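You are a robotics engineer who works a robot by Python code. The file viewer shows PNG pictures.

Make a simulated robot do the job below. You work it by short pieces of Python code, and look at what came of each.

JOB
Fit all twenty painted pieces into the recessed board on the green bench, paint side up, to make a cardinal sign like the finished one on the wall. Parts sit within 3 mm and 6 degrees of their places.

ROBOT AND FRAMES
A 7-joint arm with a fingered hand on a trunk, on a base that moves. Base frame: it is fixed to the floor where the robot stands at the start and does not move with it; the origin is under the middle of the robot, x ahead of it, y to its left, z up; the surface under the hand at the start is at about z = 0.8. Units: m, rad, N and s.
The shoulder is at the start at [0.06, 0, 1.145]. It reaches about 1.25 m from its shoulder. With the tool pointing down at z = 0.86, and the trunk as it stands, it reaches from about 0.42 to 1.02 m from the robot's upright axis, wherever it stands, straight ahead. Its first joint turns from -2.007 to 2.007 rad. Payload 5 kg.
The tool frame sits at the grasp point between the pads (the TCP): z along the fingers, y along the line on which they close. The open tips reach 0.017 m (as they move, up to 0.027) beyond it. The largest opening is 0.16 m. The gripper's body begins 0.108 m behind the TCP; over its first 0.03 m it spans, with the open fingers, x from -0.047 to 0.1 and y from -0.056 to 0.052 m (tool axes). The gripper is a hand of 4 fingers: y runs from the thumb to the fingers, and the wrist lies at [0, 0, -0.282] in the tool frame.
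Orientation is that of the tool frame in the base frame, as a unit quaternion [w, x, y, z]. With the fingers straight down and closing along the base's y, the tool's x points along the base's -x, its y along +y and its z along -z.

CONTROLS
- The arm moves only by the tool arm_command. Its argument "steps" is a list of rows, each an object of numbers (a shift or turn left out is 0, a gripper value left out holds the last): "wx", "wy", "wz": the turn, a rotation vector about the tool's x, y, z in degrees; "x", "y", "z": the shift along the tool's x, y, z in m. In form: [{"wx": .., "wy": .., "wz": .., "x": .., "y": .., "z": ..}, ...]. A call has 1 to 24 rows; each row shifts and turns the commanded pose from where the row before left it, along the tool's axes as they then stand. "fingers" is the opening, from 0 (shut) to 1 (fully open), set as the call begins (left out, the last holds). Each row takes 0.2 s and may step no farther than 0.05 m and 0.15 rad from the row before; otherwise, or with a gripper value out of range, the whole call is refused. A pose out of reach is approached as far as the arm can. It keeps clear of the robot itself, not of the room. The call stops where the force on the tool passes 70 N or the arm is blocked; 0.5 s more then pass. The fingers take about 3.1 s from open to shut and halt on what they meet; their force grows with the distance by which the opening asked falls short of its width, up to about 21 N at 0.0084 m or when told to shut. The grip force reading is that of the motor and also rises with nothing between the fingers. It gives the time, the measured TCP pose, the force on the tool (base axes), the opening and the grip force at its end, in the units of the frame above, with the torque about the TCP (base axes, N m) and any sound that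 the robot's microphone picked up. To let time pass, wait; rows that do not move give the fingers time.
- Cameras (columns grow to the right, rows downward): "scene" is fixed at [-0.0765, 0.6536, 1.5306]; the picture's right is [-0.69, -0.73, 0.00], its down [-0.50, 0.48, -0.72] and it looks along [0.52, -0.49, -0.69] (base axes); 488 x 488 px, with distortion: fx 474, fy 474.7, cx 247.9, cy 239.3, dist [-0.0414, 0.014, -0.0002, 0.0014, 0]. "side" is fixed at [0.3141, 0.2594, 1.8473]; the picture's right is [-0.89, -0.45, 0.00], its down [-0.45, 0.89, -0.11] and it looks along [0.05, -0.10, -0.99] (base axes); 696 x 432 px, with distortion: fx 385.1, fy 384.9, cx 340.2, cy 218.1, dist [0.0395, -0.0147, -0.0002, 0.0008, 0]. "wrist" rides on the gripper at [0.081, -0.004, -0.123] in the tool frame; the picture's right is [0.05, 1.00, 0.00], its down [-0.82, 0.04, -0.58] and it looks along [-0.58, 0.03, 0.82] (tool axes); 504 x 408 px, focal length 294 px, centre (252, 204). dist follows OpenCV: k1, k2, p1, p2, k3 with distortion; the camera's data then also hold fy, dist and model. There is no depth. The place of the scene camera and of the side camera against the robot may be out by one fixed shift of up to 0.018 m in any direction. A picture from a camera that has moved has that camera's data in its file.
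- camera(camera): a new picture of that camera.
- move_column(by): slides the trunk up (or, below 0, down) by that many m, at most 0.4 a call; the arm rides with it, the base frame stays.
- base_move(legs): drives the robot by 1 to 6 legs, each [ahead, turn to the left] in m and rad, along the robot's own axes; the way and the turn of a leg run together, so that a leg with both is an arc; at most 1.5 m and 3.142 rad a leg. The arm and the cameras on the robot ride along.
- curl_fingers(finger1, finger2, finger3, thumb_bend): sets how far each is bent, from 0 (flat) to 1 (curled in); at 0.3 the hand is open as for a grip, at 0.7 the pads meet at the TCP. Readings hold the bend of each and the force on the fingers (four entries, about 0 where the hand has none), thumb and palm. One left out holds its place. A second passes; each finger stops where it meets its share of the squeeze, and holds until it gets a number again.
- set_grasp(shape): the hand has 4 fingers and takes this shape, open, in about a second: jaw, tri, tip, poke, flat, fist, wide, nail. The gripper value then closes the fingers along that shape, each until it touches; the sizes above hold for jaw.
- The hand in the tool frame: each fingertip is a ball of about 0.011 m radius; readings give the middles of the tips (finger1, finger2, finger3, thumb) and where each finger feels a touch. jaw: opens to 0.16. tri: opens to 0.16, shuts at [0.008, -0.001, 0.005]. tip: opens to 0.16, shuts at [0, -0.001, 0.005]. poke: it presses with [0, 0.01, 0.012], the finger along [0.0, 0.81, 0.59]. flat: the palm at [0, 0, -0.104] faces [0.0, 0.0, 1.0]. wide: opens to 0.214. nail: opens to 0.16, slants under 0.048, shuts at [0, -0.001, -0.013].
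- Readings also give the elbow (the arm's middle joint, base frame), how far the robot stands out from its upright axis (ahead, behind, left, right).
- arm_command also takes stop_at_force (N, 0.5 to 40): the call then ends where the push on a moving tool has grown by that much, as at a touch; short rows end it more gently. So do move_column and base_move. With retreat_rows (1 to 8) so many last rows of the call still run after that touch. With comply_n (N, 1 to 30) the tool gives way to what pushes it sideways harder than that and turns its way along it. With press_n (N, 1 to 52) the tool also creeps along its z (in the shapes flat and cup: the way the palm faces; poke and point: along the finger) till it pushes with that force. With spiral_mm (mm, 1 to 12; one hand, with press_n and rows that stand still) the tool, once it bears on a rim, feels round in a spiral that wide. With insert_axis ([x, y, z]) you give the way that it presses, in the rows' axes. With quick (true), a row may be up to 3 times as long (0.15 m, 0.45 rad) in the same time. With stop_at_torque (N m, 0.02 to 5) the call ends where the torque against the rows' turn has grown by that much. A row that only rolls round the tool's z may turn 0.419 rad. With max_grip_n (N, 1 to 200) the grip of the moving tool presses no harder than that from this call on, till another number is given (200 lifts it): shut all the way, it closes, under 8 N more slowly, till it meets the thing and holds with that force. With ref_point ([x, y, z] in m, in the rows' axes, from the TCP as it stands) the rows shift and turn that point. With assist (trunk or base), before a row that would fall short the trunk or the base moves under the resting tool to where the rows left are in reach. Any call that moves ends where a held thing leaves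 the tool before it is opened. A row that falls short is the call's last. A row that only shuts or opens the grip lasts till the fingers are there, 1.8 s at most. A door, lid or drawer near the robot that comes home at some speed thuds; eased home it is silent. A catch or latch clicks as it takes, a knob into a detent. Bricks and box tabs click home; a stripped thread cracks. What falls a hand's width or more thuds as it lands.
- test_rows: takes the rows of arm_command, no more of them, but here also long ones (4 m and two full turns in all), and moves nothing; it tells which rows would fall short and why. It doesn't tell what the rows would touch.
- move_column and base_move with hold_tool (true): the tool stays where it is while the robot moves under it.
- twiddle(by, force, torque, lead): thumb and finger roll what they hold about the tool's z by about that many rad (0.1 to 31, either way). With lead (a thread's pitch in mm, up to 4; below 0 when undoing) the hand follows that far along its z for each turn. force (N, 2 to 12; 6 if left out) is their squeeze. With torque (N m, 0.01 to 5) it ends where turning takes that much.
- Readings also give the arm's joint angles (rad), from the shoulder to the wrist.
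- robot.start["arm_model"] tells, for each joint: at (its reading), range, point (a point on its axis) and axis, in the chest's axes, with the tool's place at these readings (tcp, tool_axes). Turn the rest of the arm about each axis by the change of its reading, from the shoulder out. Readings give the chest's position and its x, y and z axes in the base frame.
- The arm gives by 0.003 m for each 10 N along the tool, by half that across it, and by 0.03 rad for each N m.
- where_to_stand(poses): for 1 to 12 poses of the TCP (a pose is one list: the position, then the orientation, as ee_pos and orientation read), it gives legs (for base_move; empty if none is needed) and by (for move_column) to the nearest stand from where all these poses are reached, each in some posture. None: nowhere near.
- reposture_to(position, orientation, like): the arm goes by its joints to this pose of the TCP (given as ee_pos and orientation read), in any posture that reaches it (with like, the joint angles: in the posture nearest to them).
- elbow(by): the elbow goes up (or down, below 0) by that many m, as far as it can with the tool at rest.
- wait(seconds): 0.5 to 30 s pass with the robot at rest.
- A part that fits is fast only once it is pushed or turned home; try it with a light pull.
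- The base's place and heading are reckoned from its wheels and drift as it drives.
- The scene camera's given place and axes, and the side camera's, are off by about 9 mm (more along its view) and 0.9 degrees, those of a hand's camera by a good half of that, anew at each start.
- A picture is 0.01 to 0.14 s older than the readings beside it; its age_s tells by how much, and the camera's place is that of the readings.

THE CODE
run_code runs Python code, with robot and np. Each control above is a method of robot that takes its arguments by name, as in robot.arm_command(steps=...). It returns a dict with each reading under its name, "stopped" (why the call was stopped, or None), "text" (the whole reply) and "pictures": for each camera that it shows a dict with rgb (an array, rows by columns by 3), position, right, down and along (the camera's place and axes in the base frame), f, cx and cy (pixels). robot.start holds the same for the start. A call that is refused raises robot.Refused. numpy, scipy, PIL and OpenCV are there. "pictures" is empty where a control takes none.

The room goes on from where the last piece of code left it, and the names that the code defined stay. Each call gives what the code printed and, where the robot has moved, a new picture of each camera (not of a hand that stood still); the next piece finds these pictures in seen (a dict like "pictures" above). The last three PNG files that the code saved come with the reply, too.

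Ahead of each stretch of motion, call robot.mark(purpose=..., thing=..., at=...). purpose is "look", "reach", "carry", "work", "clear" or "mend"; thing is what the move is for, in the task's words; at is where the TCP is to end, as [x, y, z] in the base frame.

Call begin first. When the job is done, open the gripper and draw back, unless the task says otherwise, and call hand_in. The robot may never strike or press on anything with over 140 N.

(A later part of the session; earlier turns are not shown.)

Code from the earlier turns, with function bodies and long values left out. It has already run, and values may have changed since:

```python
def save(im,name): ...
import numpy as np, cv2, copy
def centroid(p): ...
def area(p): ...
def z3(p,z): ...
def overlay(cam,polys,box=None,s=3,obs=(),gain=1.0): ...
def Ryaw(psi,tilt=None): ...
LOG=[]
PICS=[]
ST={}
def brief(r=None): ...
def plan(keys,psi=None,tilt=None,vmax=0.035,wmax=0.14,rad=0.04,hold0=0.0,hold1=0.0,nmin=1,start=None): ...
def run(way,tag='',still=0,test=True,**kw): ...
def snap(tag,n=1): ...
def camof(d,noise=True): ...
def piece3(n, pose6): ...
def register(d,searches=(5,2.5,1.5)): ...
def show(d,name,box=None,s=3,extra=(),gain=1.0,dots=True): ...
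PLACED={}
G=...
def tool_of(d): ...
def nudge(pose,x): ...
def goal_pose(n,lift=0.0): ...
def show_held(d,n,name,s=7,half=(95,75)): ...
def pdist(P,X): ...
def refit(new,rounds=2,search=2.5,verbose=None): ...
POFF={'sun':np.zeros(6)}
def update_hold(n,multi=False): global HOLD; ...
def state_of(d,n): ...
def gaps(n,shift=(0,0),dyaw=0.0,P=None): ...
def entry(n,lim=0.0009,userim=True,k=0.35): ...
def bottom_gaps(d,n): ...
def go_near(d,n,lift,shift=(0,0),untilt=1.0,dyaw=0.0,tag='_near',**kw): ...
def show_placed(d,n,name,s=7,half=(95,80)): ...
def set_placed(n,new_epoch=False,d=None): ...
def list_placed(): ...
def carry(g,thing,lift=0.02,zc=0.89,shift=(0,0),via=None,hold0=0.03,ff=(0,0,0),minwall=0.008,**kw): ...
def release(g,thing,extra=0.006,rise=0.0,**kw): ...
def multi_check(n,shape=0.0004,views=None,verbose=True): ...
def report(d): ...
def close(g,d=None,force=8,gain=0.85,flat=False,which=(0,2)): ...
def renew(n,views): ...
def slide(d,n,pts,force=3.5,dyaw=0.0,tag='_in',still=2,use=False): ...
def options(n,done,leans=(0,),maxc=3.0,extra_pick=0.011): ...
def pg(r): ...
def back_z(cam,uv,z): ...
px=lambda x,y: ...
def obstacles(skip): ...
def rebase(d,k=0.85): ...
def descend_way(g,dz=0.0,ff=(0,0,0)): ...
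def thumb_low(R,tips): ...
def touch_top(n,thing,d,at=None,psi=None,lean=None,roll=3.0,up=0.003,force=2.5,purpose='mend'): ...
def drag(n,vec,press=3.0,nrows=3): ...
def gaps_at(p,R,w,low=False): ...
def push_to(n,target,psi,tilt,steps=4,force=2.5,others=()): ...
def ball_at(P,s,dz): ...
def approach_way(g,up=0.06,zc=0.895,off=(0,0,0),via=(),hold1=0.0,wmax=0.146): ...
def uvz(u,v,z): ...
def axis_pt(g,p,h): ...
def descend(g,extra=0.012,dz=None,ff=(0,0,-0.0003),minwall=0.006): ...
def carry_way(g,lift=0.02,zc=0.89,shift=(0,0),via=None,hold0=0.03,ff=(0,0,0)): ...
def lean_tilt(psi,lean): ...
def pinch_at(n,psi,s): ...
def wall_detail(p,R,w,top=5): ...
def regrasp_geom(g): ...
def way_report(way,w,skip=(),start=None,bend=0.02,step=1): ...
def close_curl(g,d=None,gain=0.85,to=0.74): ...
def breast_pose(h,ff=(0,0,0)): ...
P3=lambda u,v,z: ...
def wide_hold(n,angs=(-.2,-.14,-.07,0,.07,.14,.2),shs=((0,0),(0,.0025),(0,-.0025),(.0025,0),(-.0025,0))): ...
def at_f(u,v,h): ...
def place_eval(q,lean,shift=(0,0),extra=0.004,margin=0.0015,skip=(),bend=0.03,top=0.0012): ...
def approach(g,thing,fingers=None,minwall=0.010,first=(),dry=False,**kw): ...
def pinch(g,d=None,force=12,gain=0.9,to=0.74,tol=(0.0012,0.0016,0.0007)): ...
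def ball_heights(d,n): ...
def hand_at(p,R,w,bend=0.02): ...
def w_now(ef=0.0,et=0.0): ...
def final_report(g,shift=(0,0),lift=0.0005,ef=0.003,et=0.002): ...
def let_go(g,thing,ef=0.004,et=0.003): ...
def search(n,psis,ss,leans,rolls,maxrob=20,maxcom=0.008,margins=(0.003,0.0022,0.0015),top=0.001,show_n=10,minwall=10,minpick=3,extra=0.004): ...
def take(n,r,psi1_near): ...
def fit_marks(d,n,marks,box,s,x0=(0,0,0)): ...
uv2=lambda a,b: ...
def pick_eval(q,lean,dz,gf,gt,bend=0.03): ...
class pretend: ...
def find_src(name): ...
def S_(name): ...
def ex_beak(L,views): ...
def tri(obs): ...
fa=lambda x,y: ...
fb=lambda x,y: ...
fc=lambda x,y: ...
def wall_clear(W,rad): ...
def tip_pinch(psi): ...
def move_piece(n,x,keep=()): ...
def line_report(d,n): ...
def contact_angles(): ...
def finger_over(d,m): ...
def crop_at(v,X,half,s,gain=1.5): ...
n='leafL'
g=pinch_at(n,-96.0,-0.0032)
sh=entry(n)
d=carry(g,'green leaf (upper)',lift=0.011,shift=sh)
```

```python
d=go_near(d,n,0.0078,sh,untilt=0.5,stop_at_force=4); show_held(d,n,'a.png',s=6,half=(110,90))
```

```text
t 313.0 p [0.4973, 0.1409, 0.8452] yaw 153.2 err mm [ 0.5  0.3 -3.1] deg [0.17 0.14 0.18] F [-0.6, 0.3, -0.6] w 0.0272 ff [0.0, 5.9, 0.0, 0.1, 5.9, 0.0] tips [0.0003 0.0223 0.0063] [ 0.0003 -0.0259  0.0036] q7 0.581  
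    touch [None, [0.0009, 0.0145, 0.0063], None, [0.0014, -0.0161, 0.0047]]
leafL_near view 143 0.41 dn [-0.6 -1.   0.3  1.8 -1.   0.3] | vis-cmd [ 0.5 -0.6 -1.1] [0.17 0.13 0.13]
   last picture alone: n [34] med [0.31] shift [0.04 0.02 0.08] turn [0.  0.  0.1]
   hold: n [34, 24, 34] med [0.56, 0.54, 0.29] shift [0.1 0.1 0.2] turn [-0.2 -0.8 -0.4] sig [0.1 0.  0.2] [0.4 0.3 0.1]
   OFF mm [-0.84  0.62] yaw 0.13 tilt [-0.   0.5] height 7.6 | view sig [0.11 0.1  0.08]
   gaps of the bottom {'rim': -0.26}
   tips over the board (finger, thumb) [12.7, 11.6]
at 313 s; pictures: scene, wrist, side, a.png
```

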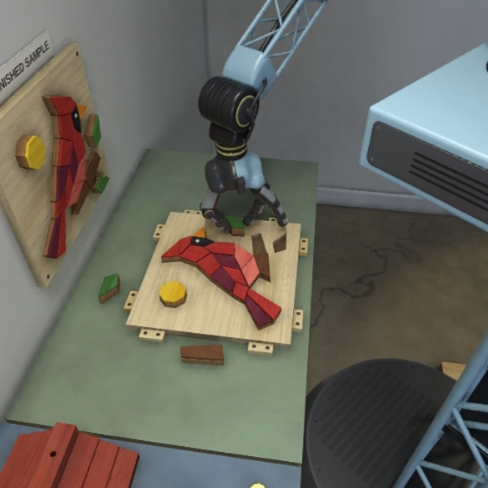

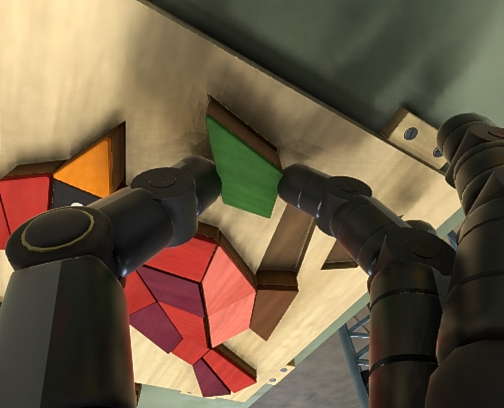

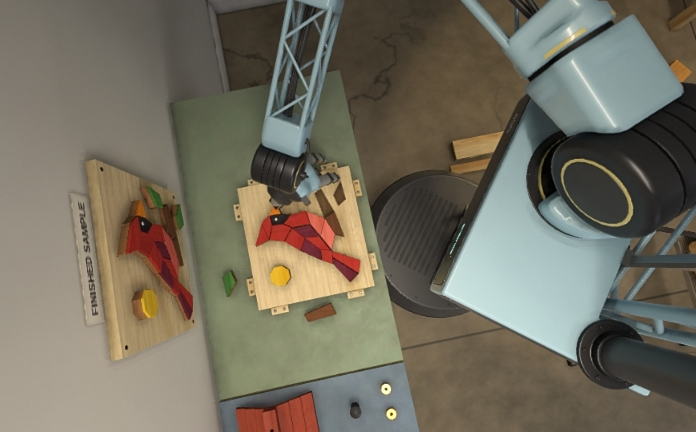

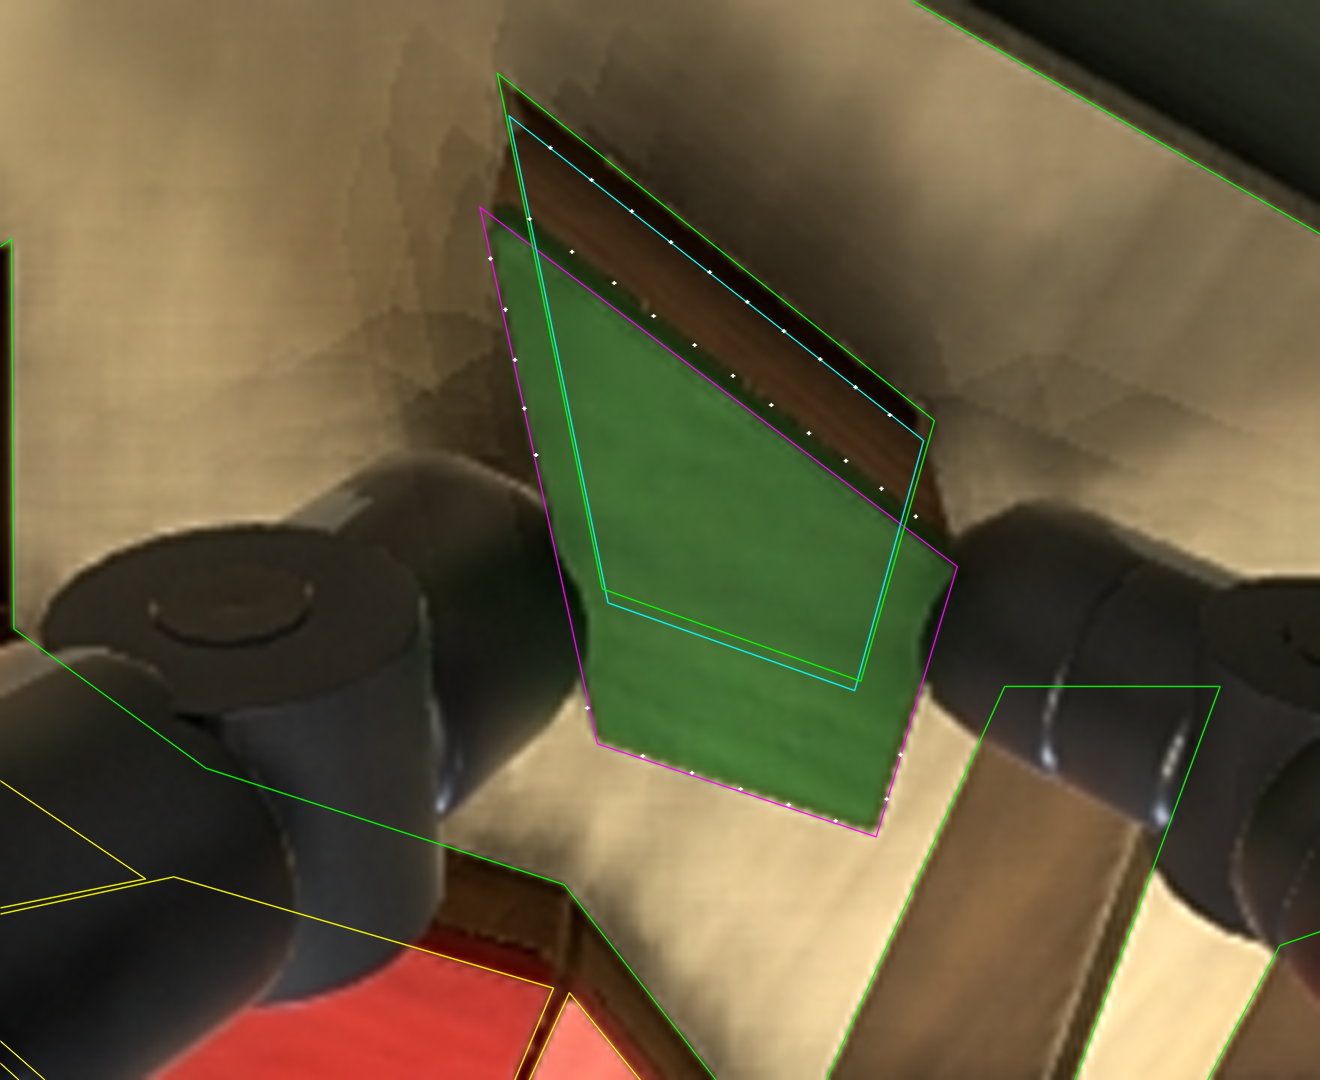

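```python
d=slide(d,n,[(-0.2,0.15,7.2),(-0.2,0.15,5.5),(-0.2,0.15,3),(-0.2,0.15,0.6)],force=3.5,still=1); show_held(d,n,'a.png',s=6,half=(110,90))
```

```text
t 314.2 p [0.4979, 0.1402, 0.8393] yaw 153.2 err mm [ 0.5  0.1 -2. ] deg [0.17 0.14 0.31] F [0.0, -1.1, 0.0] w 0.0272 ff [0.0, 6.2, 0.1, 0.1, 5.8, 0.1] tips [0.0003 0.0223 0.0063] [ 0.0003 -0.0259  0.0036] q7 0.585  
    touch [None, [0.0003, 0.0152, 0.0061], None, [0.0018, -0.0164, 0.0037]]
   mean force None
leafL_in view 145 0.46 dn [-0.5 -0.7 -0.5  0.4 -1.8  0.4] | vis-cmd [ 0.2 -0.1 -1.4] [0.17 0.11 0.26]
   last picture alone: n [24] med [0.3] shift [-0.09  0.18  0.04] turn [-0.   0.4  0.2]
   OFF mm [-0.45  0.6 ] yaw 0.13 tilt [0.  0.5] height 0.3 | view sig [0.1  0.1  0.08]
   gaps of the bottom {'rim': 0.02}
   tips over the board (finger, thumb) [5.4, 4.3]
at 314 s; pictures: scene, wrist, side, a.png
```

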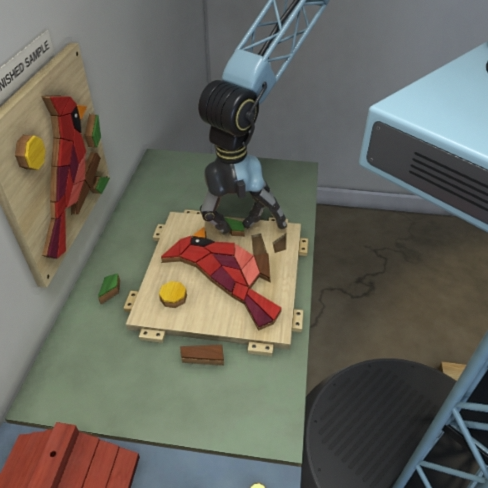

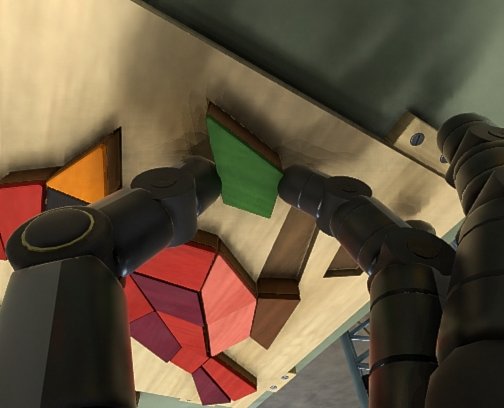

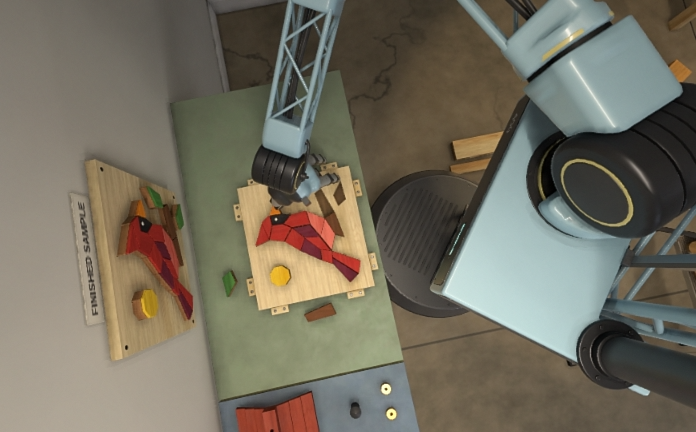

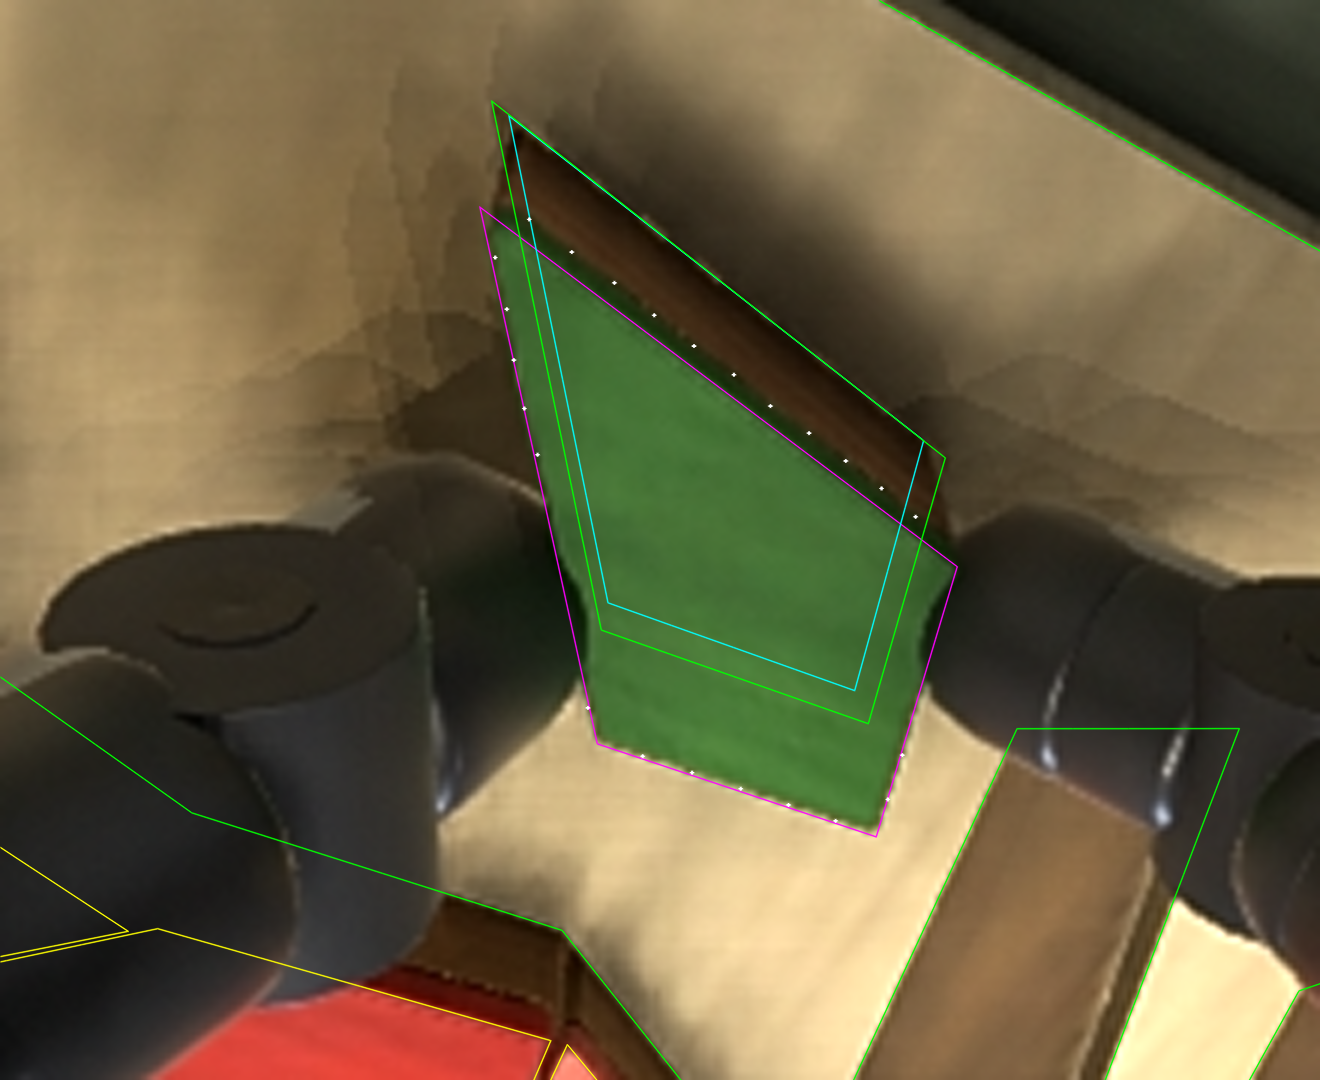

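```python
d=release(g,'green leaf (upper)',extra=0.006); show_placed(d,n,'a.png',s=6,half=(110,90)); L=refit([d],rounds=1); list_placed()
vn=[v for v in PICS if v['tag']=='leafL_near'][-1]
cam=camof(vn); c=cam.proj(PLACED['beak'][:3]); box=(int(c[0]-50),int(c[1]-55),int(c[0]+50),int(c[1]+35)); print(box)
save(overlay(cam,[(piece3('beak',PLACED['beak']),(255,0,255)),(z3(G['bird'],G['zb'][0]),(0,255,0))]+[(piece3(k,PLACED[k]),(255,255,0)) for k in ('mask','forehead')],box,12,(),1.6),'b.png')
save(overlay(cam,[],box,12,(),1.6),'c.png')
```

```text
open to 0.0368
t 315.7 p [0.4976, 0.1403, 0.8394] yaw 153.2 err mm [ 0.2  0.2 -1.9] deg [0.17 0.14 0.31] F [-0.2, 0.6, 0.5] w 0.0351 ff [0.0, 0.1, 0.1, 0.0, 0.0, 0.0] tips [-0.0007  0.0293  0.007 ] [-0.0004 -0.0314  0.0036] q7 0.585  
   bend [0.08, 0.61, 0.09, 0.61]
leafL_free view 150 0.5 dn [-0.5 -0.7 -0.5  0.3 -2.   0.3] | vis-cmd [-0.1 -0.1 -1.3] [0.19 0.13 0.25]
   free fit: n 31 med 0.30 off [ 0.64 -0.32] yaw -0.68 tilt [-1.2 -1.7] height 0.6 sig [0.2 0.1 0.4] [0.6 0.6 0.2]
   flat fit: n 32 med 0.63 off [-0.26  0.28] yaw -0.24 sig [0.05 0.03]
   gaps {'rim': 0.3}
he [ 0.0005  0.0036  0.0036  0.003   0.004  -0.0014] [0.0001 0.0001 0.0002 0.0003 0.0004 0.0004]
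zt [0.801] zb [0.8173] dep [0.0059] tp [0.0046] bias [0.1547]
leafL_free [-0.4 -0.7 -0.5  0.4 -1.9  0.3] 184 0.46
gaps [0.0007] [0.0001] worst shape [(1.1, 'bird'), (1.3, 'wingR'), (1.4, 'breast'), (1.6, 'cheek')]
   belly2 [-0.38 -0.75] -0.54 {'rim': 0.2, 'branchL': 0.2, 'tailR': 2.9, 'rump': 2.6, 'belly1': 0.2, 'wingR': 3.6, 'wingD': 2.3}
   beak [0.76 0.08] -1.23 {'rim': -0.3, 'forehead': 2.2, 'mask': 2.6}
   leafL [-0.22  0.28] -0.27 {'rim': 0.3}
   branchL [-0.47  0.27] -0.07 {'rim': 0.4, 'belly2': 0.2, 'belly1': 0.5}
   rump [-0.38 -0.23] -0.8 {'rim': 0.5, 'tailM': 0.8, 'tailR': 1.2, 'belly2': 2.6, 'wingM': 1.7, 'wingR': 0.1}
   wingR [0.94 1.36] -0.28 {'rim': 3.2, 'rump': 0.1, 'belly2': 3.6, 'belly1': 3.8, 'wingM': 0.0, 'back': 0.2, 'wingD': 0.0}
   breast [-1.14 -0.37] 1.21 {'rim': 0.6, 'belly1': 1.4, 'back': 2.2, 'cheek': 1.4, 'wingD': 3.0, 'mask': 1.4}
   forehead [ 0.65 -0.22] -0.3 {'rim': 0.1, 'crest': 0.4, 'cheek': 1.8, 'mask': 1.8, 'beak': 2.2}
   crest [-0.68 -0.14] 0.04 {'rim': 0.3, 'forehead': 0.4, 'cheek': 0.8}
   mask [-1.03  0.77] 0.17 {'rim': 1.9, 'forehead': 1.8, 'breast': 1.4, 'cheek': 0.6, 'beak': 2.6}
   belly1 [-1.47 -0.51] -0.05 {'rim': 0.3, 'branchL': 0.5, 'belly2': 0.2, 'wingR': 3.8, 'breast': 1.4, 'wingD': 2.3}
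   wingD [-1.61  1.11] 0.78 {'rim': 31.3, 'belly2': 2.3, 'belly1': 2.3, 'wingM': 0.9, 'wingR': 0.0, 'breast': 3.0, 'back': 0.2, 'cheek': 4.0}
   tailR [-0.19 -0.4 ] -0.05 {'rim': 0.4, 'tailM': 2.5, 'rump': 1.2, 'belly2': 2.9}
   wingM [-0.37  0.3 ] -0.04 {'rim': 0.5, 'rump': 1.7, 'wingR': 0.0, 'back': 0.5, 'wingD': 0.9}
   cheek [-0.07  0.49] -0.12 {'rim': 0.3, 'forehead': 1.8, 'crest': 0.8, 'breast': 1.4, 'back': 2.6, 'wingD': 4.0, 'mask': 0.6}
   tailM [-0.01  0.69] 0.03 {'rim': 0.1, 'tailR': 2.5, 'rump': 0.8}
   sun [-0.19  0.07] -0.28 {'rim': 0.6}
   back [-1.31  0.47] -0.15 {'rim': 0.3, 'wingM': 0.5, 'wingR': 0.2, 'breast': 2.2, 'cheek': 2.6, 'wingD': 0.2}
(34, 108, 134, 198)
at 316 s; pictures: scene, wrist, side, a.png, b.png, c.png
```

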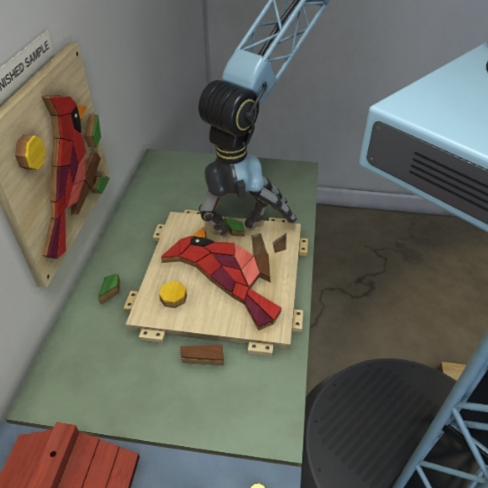

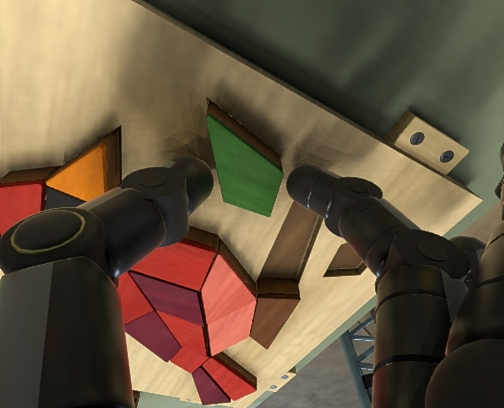

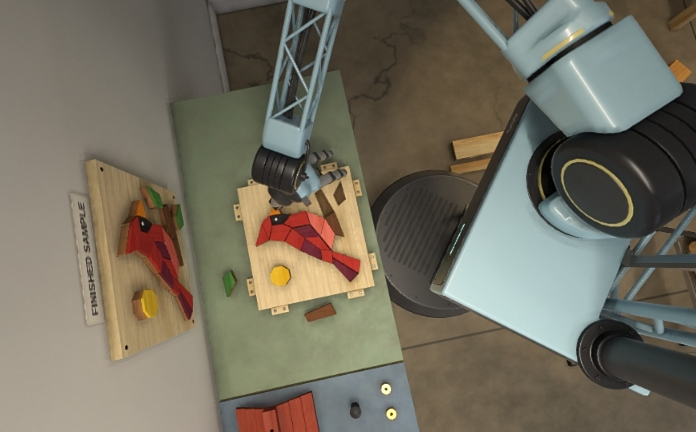

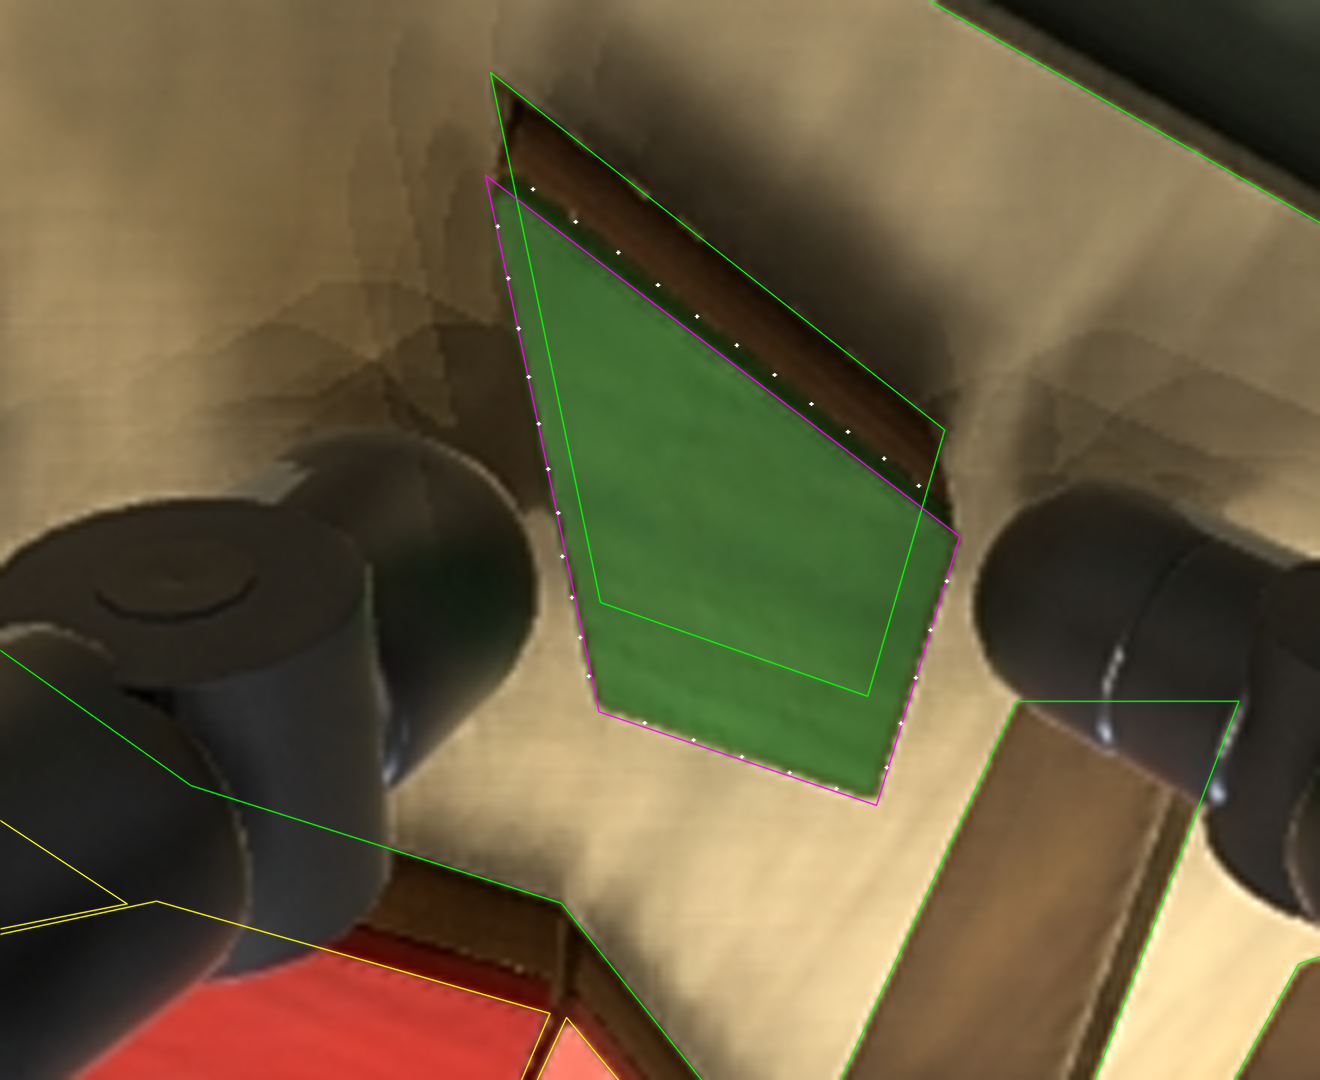

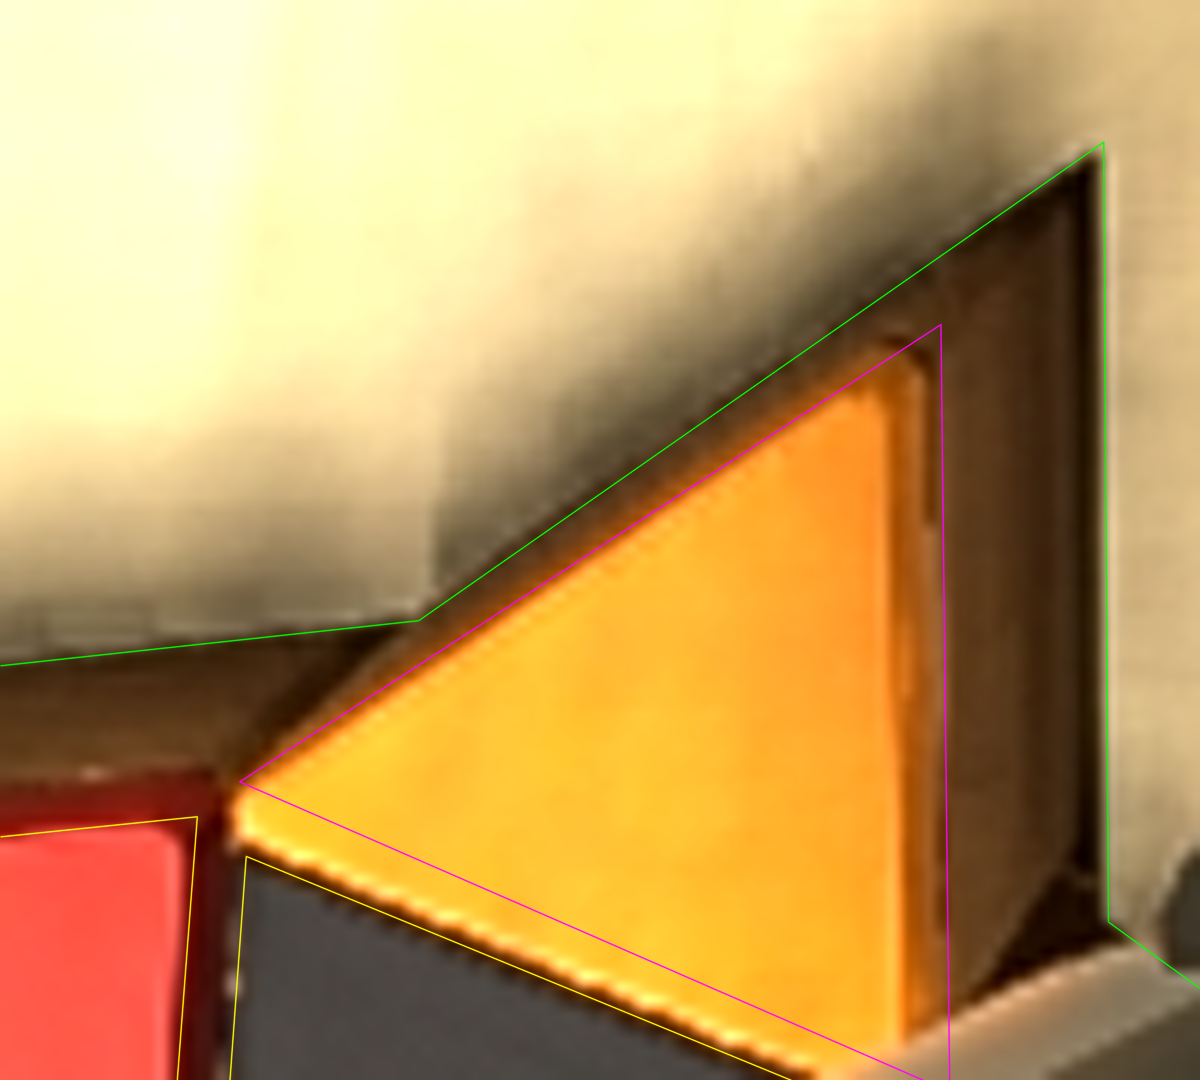

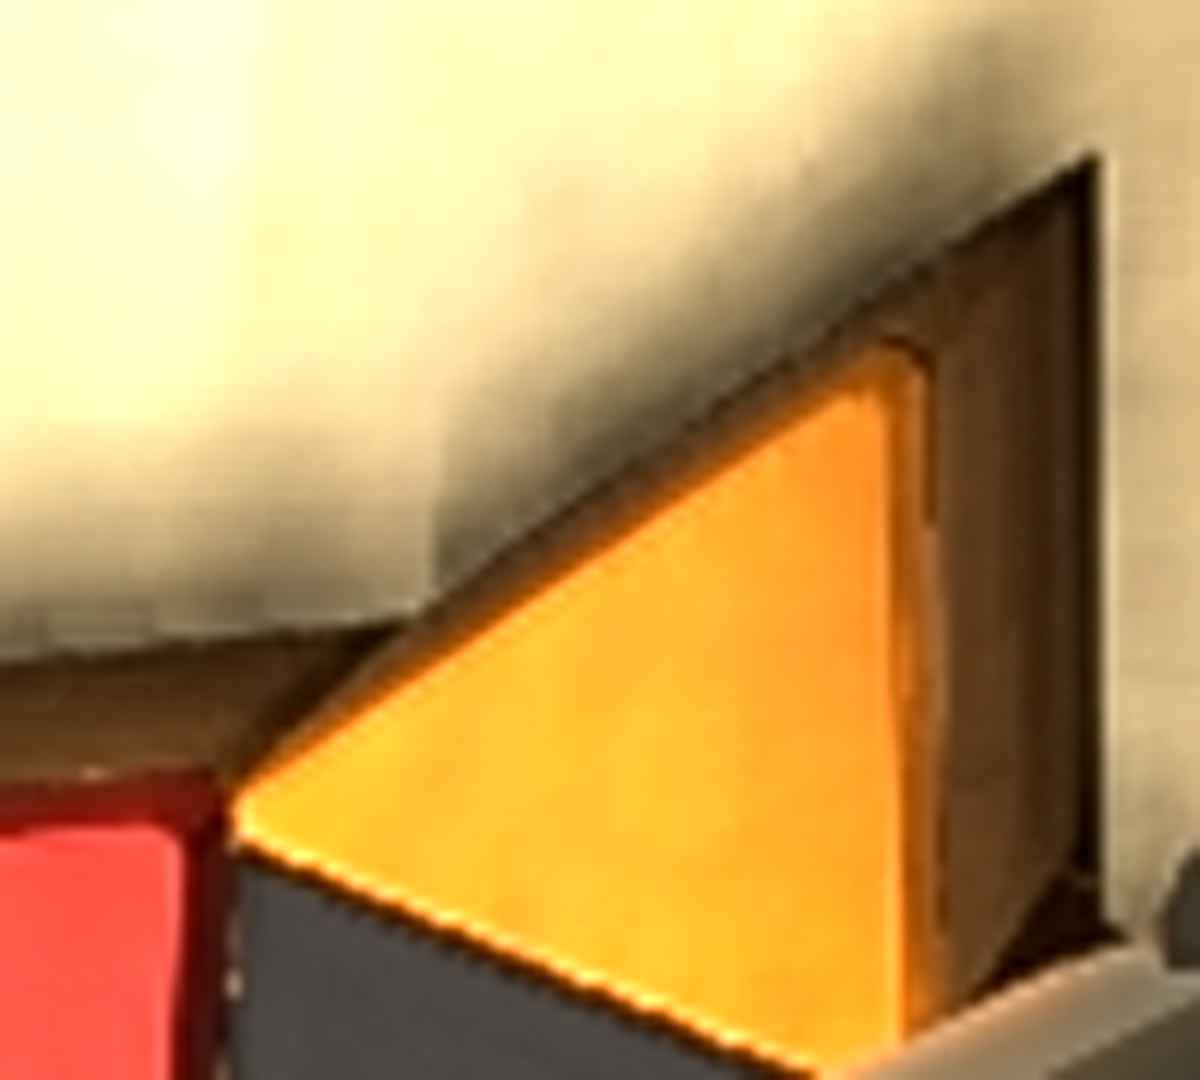

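```python
from scipy.optimize import least_squares
vf=[v for v in PICS if v['tag']=='beak_free'][-1]
def fit_marks6(n,sets,flat=False):
    def f(x):
        out=[]
        xx=np.r_[x[0]/1000,x[1]/1000,0 if flat else x[2]/1000,np.radians(0 if flat else x[3]),np.radians(0 if flat else x[4]),np.radians(x[5])]
        P=piece3(n,nudge(goal_pose(n),xx))
        for v,marks,box,s in sets:
            cam=camof(v); uv=(np.array(marks,float)+.5)/s-.5+[box[0],box[1]]; Q=cam.proj(P); Q=Q if area(Q)>0 else Q[::-1]
            out.append(pdist(Q,uv)[0]+x[6])
        return np.r_[np.concatenate(out),x[6]/1.0*0.4,x[2]*0.001,x[3]*0.02,x[4]*0.02]
    r=least_squares(f,np.zeros(7)); J=r.jac; sg=np.sqrt(np.diag(np.linalg.inv(J.T@J)))*0.4
    print(n,'flat' if flat else 'free',np.round(r.x,2),'sig',np.round(sg,2),'res',np.round(r.fun[:-4],1)); return r.x
sets=[(vn,[(300,775),(500,640),(700,510),(850,405),(888,450),(893,650),(900,850),(905,1020),(280,860),(450,928),(600,992),(780,1068)],(34,108),12),
      (vf,[(330,380),(490,325),(660,283),(850,232),(330,478),(560,575),(780,682),(900,730),(1008,300),(995,450),(975,600),(965,690)],(198,138),12)]
x=fit_marks6('beak',sets); xf_=fit_marks6('beak',sets,True); print(G['hbeak_'])
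```

```text
beak free [-0.14  2.53  0.88 -0.52 -1.91 -0.96  0.11] sig [0.07 0.14 0.19 0.82 0.98 0.29 0.12] res [-0.5 -0.2 -0.3  0.2 -0.3 -0.5 -0.6 -0.7 -0.1 -0.3 -0.1  0.   0.6  1.2  0.5 -0.   0.6 -0.   0.4 -0.1 -0.1  0.2  0.1  0.1]
beak flat [-0.09  2.86 -0.   -0.    0.   -0.74  0.1 ] sig [  0.06   0.07 400.    20.    20.     0.25   0.08] res [-0.8 -0.7 -0.9 -0.6 -0.5 -0.5 -0.4 -0.4  0.4  0.   0.1  0.   0.2  1.   0.4  0.1  1.4  0.6  1.   0.4 -0.4 -0.  -0.2 -0.1]
[0.0231]
at 316 s; pictures: none, as the robot has not moved
```

```python
S_('drag'); S_('touch_top'); S_('note_state'); S_('tips_over'); S_('thumb_low')
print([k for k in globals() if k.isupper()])
```

```text
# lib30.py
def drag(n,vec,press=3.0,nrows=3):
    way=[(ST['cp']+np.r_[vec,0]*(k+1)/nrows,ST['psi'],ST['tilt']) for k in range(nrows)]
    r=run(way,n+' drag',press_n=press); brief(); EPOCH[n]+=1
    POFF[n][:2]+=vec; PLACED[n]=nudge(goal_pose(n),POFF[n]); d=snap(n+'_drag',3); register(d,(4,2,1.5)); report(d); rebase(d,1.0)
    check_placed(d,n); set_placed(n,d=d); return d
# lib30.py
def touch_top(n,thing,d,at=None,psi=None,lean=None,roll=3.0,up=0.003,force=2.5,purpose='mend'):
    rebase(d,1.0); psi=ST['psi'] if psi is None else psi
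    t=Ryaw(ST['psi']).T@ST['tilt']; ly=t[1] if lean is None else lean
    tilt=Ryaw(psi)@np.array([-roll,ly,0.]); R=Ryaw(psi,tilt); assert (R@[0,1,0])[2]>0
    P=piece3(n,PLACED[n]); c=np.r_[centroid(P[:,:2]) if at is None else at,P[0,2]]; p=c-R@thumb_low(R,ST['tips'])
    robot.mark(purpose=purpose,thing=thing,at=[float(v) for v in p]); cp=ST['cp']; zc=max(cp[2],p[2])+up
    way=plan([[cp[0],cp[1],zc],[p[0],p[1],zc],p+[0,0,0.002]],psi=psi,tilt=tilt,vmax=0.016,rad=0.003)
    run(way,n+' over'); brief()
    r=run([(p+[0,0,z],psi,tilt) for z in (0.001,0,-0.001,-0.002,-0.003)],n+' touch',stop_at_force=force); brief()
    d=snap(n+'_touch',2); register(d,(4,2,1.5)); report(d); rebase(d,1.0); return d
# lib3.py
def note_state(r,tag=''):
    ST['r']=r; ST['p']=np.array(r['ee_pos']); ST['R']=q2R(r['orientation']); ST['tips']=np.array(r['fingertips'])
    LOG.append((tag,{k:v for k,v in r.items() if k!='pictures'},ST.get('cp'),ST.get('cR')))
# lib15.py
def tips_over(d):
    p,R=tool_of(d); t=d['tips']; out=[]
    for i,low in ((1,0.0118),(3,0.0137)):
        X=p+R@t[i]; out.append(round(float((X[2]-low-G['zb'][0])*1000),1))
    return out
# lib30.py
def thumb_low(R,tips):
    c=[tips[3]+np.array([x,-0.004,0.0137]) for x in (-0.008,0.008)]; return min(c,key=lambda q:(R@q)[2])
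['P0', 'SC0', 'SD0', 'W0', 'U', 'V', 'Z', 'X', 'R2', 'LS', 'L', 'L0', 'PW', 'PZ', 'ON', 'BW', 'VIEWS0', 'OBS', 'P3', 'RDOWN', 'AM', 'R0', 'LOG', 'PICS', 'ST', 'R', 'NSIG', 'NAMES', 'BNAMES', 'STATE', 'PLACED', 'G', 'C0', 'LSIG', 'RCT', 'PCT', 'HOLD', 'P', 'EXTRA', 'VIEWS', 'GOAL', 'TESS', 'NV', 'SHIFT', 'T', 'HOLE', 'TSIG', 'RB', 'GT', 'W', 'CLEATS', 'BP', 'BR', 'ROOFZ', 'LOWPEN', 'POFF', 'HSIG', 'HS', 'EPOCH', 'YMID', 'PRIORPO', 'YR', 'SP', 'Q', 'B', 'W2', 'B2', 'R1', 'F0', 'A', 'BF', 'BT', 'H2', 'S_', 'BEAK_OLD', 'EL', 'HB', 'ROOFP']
at 316 s; pictures: none, as the robot has not moved
```

```python
for tag,r_,cp,cR in LOG:
    if any(k in tag for k in ('drag','touch','push',' over')):
        tk=[k for k in r_ if 'touch' in k]
        print(tag,r_['t'],r_['ee_pos'],r_['ft_force'],r_.get('finger forces'),r_[tk[0]] if tk else None,r_['stopped'],r_['grip_width'])
print([v['tag'] for v in PICS if any(k in v['tag'] for k in ('drag','touch','push'))])
im,box=crop_at(d,tool_of(d)[0]+tool_of(d)[1]@[0,0,0.005],(110,50),7,2.2); save(im,'a.png')
```

```text
sun touch 11.9 [0.5456, 0.0067, 0.8189] [-0.1, -0.1, 1.4] [0.1, 0.4, 0.0, 0.1, 0.7, 0.0] [None, [-0.0028, 0.0431, 0.0189], None, [-0.0044, -0.0528, 0.0177]] stopped in row 13: the force on the tool changed by as much as was asked; the commanded pose now lies on the row's line, as far along as the tool got 0.0659
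wingR over 173.7 [0.392, 0.2017, 0.8544] [0.1, -0.7, 0.1] [0.0, 0.1, 0.0, 0.0, 0.1, 0.0] None None 0.0318
wingR touch 174.9 [0.3923, 0.2019, 0.854] [-0.5, -0.4, 2.3] [0.0, 0.0, 0.1, 0.0, 2.0, 0.1] [None, None, None, [-0.0084, -0.0308, 0.0187]] stopped in row 4: the force on the tool changed by as much as was asked; the commanded pose now lies on the row's line, as far along as the tool got 0.0301
wingR drag 176.0 [0.3867, 0.2043, 0.8534] [0.5, -0.1, 2.5] [0.1, 0.0, 0.1, 0.0, 2.1, 0.0] [None, None, None, [-0.0086, -0.0307, 0.019]] None 0.0305
wingR push 179.0 [0.4462, 0.2575, 0.8407] [0.3, -0.3, -0.8] [0.1, 0.0, 0.0, 0.0, 0.0, 0.0] None None 0.0309
wingR push 180.6 [0.4315, 0.2521, 0.8424] [-0.3, -0.6, -0.3] [0.0, 0.3, 0.0, 0.0, 0.0, 0.0] None None 0.0314
breast push 211.2 [0.4636, 0.1977, 0.841] [0.2, -0.1, 0.0] [0.1, 0.4, 0.0, 0.0, 0.0, 0.0] [None, [-0.0012, 0.0236, 0.0067], None, None] None 0.0439
['sun_touch', 'wingR_touch', 'wingR_drag', 'wingR_push', 'wingR_push', 'breast_push']
at 316 s; pictures: a.png
```

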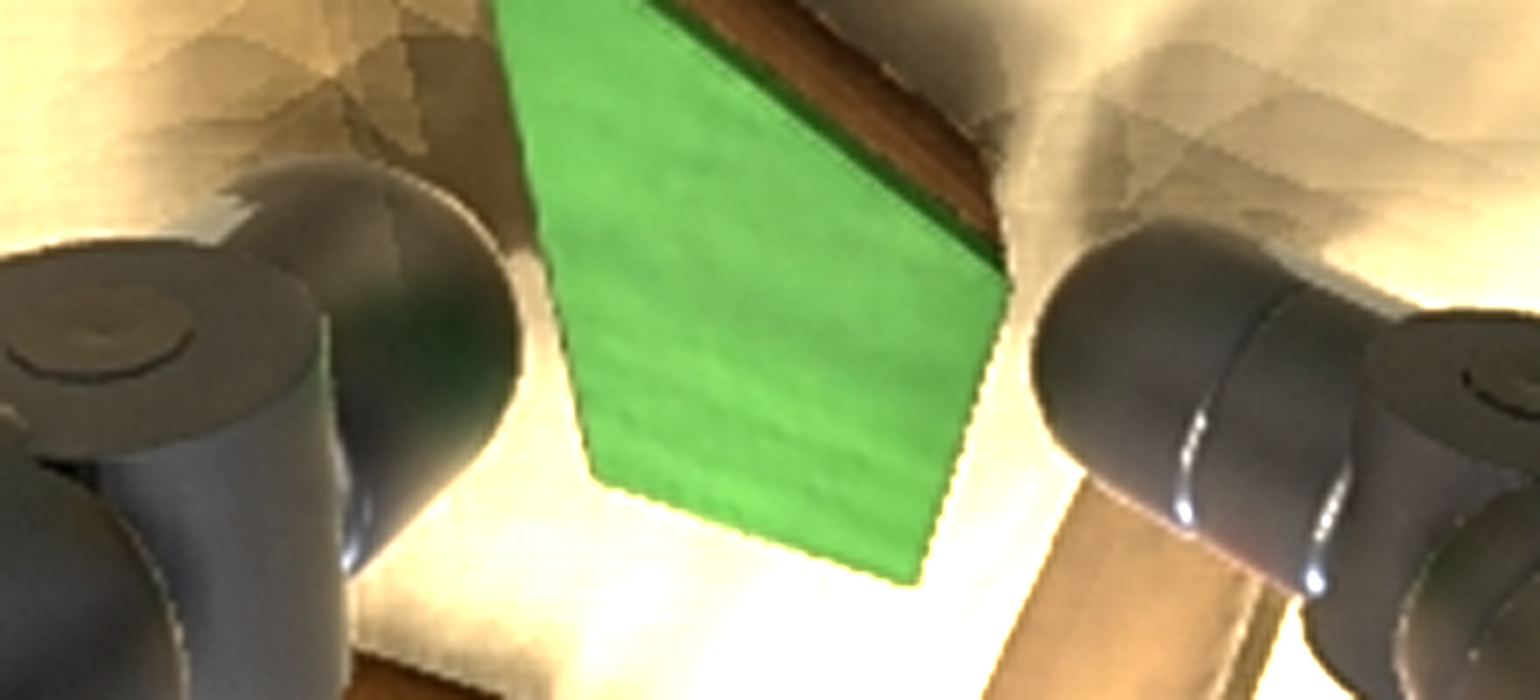

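```python
n='beak'
G['hbeak_']=np.array([0.0238]); HB=G['hbeak_'].copy()
POFF[n]=np.r_[-0.0001,0.0025,0,0,0,np.radians(-0.85)]; PLACED[n]=nudge(goal_pose(n),POFF[n]); set_placed(n,new_epoch=True)
print({k:round(float(v*1000),2) for k,v in gaps(n,P=piece3(n,PLACED[n])[:,:2]).items()}, G['hmask_'],G['hcheek_'],G['hforehead_'],G['bev'],G['inset'])
Pb=piece3(n,PLACED[n])[:,:2]; cb=centroid(Pb); eb=(Pb[1]-Pb[0])/np.linalg.norm(Pb[1]-Pb[0]); nb=np.array([-eb[1],eb[0]]); nb*=np.sign(nb@(Pb[2]-Pb[0]))
mid=Pb[0]+eb*((cb-Pb[0])@eb+0.001); print('base dir',np.degrees(np.arctan2(nb[1],nb[0])),'mask dist',pdist(piece3('mask',PLACED['mask'])[:,:2],mid[None])[0])
psiN=np.degrees(np.arctan2(nb[1],nb[0]))-90; tiltN=lean_tilt(psiN,(0,-6)); RN=Ryaw(psiN,tiltN); NAIL=np.array([0.0085,-0.0337,0.0188])
spot=np.r_[mid-nb*0.0022,PLACED['mask'][2]]; pN=spot-RN@NAIL; print(psiN,pN,(RN@NAIL)[2],(RN@(NAIL*[-1,1,1]))[2])
rebase(d); cp=ST['cp']
way=[(cp+[0,0,0.005],ST['psi'],ST['tilt'])]
ST['cp']=way[0][0]; way+=plan([[cp[0],cp[1],0.868],[pN[0],pN[1],0.868],pN+[0,0,0.003]],psi=psiN,tilt=tiltN,vmax=0.03,hold0=0.014,hold1=0.004,rad=0.012); ST['cp']=cp
way_report(way,0.036)
```

```text
{'rim': 0.38, 'forehead': 0.26, 'mask': 0.26} [0.0234] [0.0224] [0.0238] [0.0003] [-0.0001]
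base dir -56.402442562317454 mask dist [0.0005]
-146.40244256231745 [0.5377 0.1917 0.8544] -0.01958550357069859 -0.017808519695148482
   1 [0.2042 0.4746 0.8452] -207 {'wall': (219.7, ''), 'finger': (1.9, 'leafL'), 'thumb': (2.7, 'leafL'), 'idle': (31.8, 'board')}
   2 [0.2041 0.475  0.8597] -206 {'wall': (219.6, ''), 'finger': (3.9, 'leafL'), 'thumb': (4.6, 'leafL'), 'idle': (39.2, 'board')}
   3 [0.2031 0.4791 0.8662] -200 {'wall': (218.8, ''), 'finger': (12.1, 'leafL'), 'thumb': (13.7, 'leafL'), 'idle': (52.0, 'board')}
   4 [0.2012 0.4876 0.868 ] -192 {'wall': (201.2, ''), 'finger': (15.2, 'leafL'), 'thumb': (21.1, 'leafL'), 'idle': (58.5, 'board')}
   5 [0.1991 0.4963 0.868 ] -185 {'wall': (183.4, ''), 'finger': (16.1, 'leafL'), 'thumb': (23.3, 'beak'), 'idle': (61.3, 'board')}
   6 [0.1971 0.505  0.868 ] -177 {'wall': (166.8, ''), 'finger': (16.0, 'leafL'), 'thumb': (19.7, 'beak'), 'idle': (64.3, 'board')}
   7 [0.1951 0.5138 0.868 ] -170 {'wall': (151.3, ''), 'finger': (15.8, 'leafL'), 'thumb': (17.2, 'beak'), 'idle': (67.9, 'cleat')}
   8 [0.1931 0.5225 0.868 ] -162 {'wall': (137.2, ''), 'finger': (15.8, 'leafL'), 'thumb': (16.2, 'beak'), 'idle': (72.2, 'board')}
   9 [0.1911 0.5312 0.8675] -155 {'wall': (124.4, ''), 'finger': (17.3, 'leafL'), 'thumb': (15.8, 'beak'), 'idle': (75.6, 'board')}
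   10 [0.1897 0.537  0.8639] -149 {'wall': (116.5, ''), 'finger': (21.0, 'leafL'), 'thumb': (12.6, 'beak'), 'idle': (67.4, 'cleat')}
   11 [0.1894 0.5385 0.8574] -146 {'wall': (114.4, ''), 'finger': (18.9, 'beak'), 'thumb': (6.2, 'beak'), 'idle': (60.7, 'cleat')}
at 316 s; pictures: none, as the robot has not moved
```

```python
robot.mark(purpose='mend',thing='orange beak piece',at=[float(v) for v in pN])
r=run(way,'beak over'); brief()
d=snap('beak_over',2); register(d,(4,2,1.5)); report(d)
def nail_report(d,N=None):
    p,R=tool_of(d); X=p+R@(NAIL if N is None else N); print('   nail: behind the base %.1f, along %.1f, over the mask %.1f'%(-(X[:2]-mid)@nb*1000,(X[:2]-mid)@eb*1000,(X[2]-PLACED['mask'][2])*1000)); return X
X=nail_report(d)
cam=camof(d); c=cam.proj(np.r_[mid,PLACED['mask'][2]]); box=(int(c[0]-55),int(c[1]-45),int(c[0]+75),int(c[1]+45)); print(box)
save(overlay(cam,[(piece3('beak',PLACED['beak']),(255,0,255)),(z3(G['bird'],G['zb'][0]),(0,255,0))]+[(piece3(k,PLACED[k]),(255,255,0)) for k in ('mask','forehead')]+[(X+0.0004*np.array([[1,0,0],[0,1,0],[-1,0,0],[0,-1,0.]]),(0,0,255))],box,10,(),1.6),'a.png')
```

```text
t 318.4 p [0.5386, 0.1909, 0.8583] yaw -146.3 err mm [ 0.9 -0.8  0.9] deg [-0.17 -0.18  0.06] F [-0.2, -0.3, -0.1] w 0.0352 ff [0.0, 0.0, 0.1, 0.1, 0.1, 0.1] tips [-0.0007  0.0293  0.007 ] [-0.0004 -0.0314  0.0036] q7 -0.609  
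beak_over view 154 0.38 dn [-0.6  0.5  0.9 -0.  -0.6  1.4] | vis-cmd [ 1.5 -0.9  0.8] [-0.17 -0.17 -0.  ]
   nail: behind the base 0.5, along -0.7, over the mask 3.6
(133, 105, 263, 195)
at 318 s; pictures: scene, wrist, side, a.png
```

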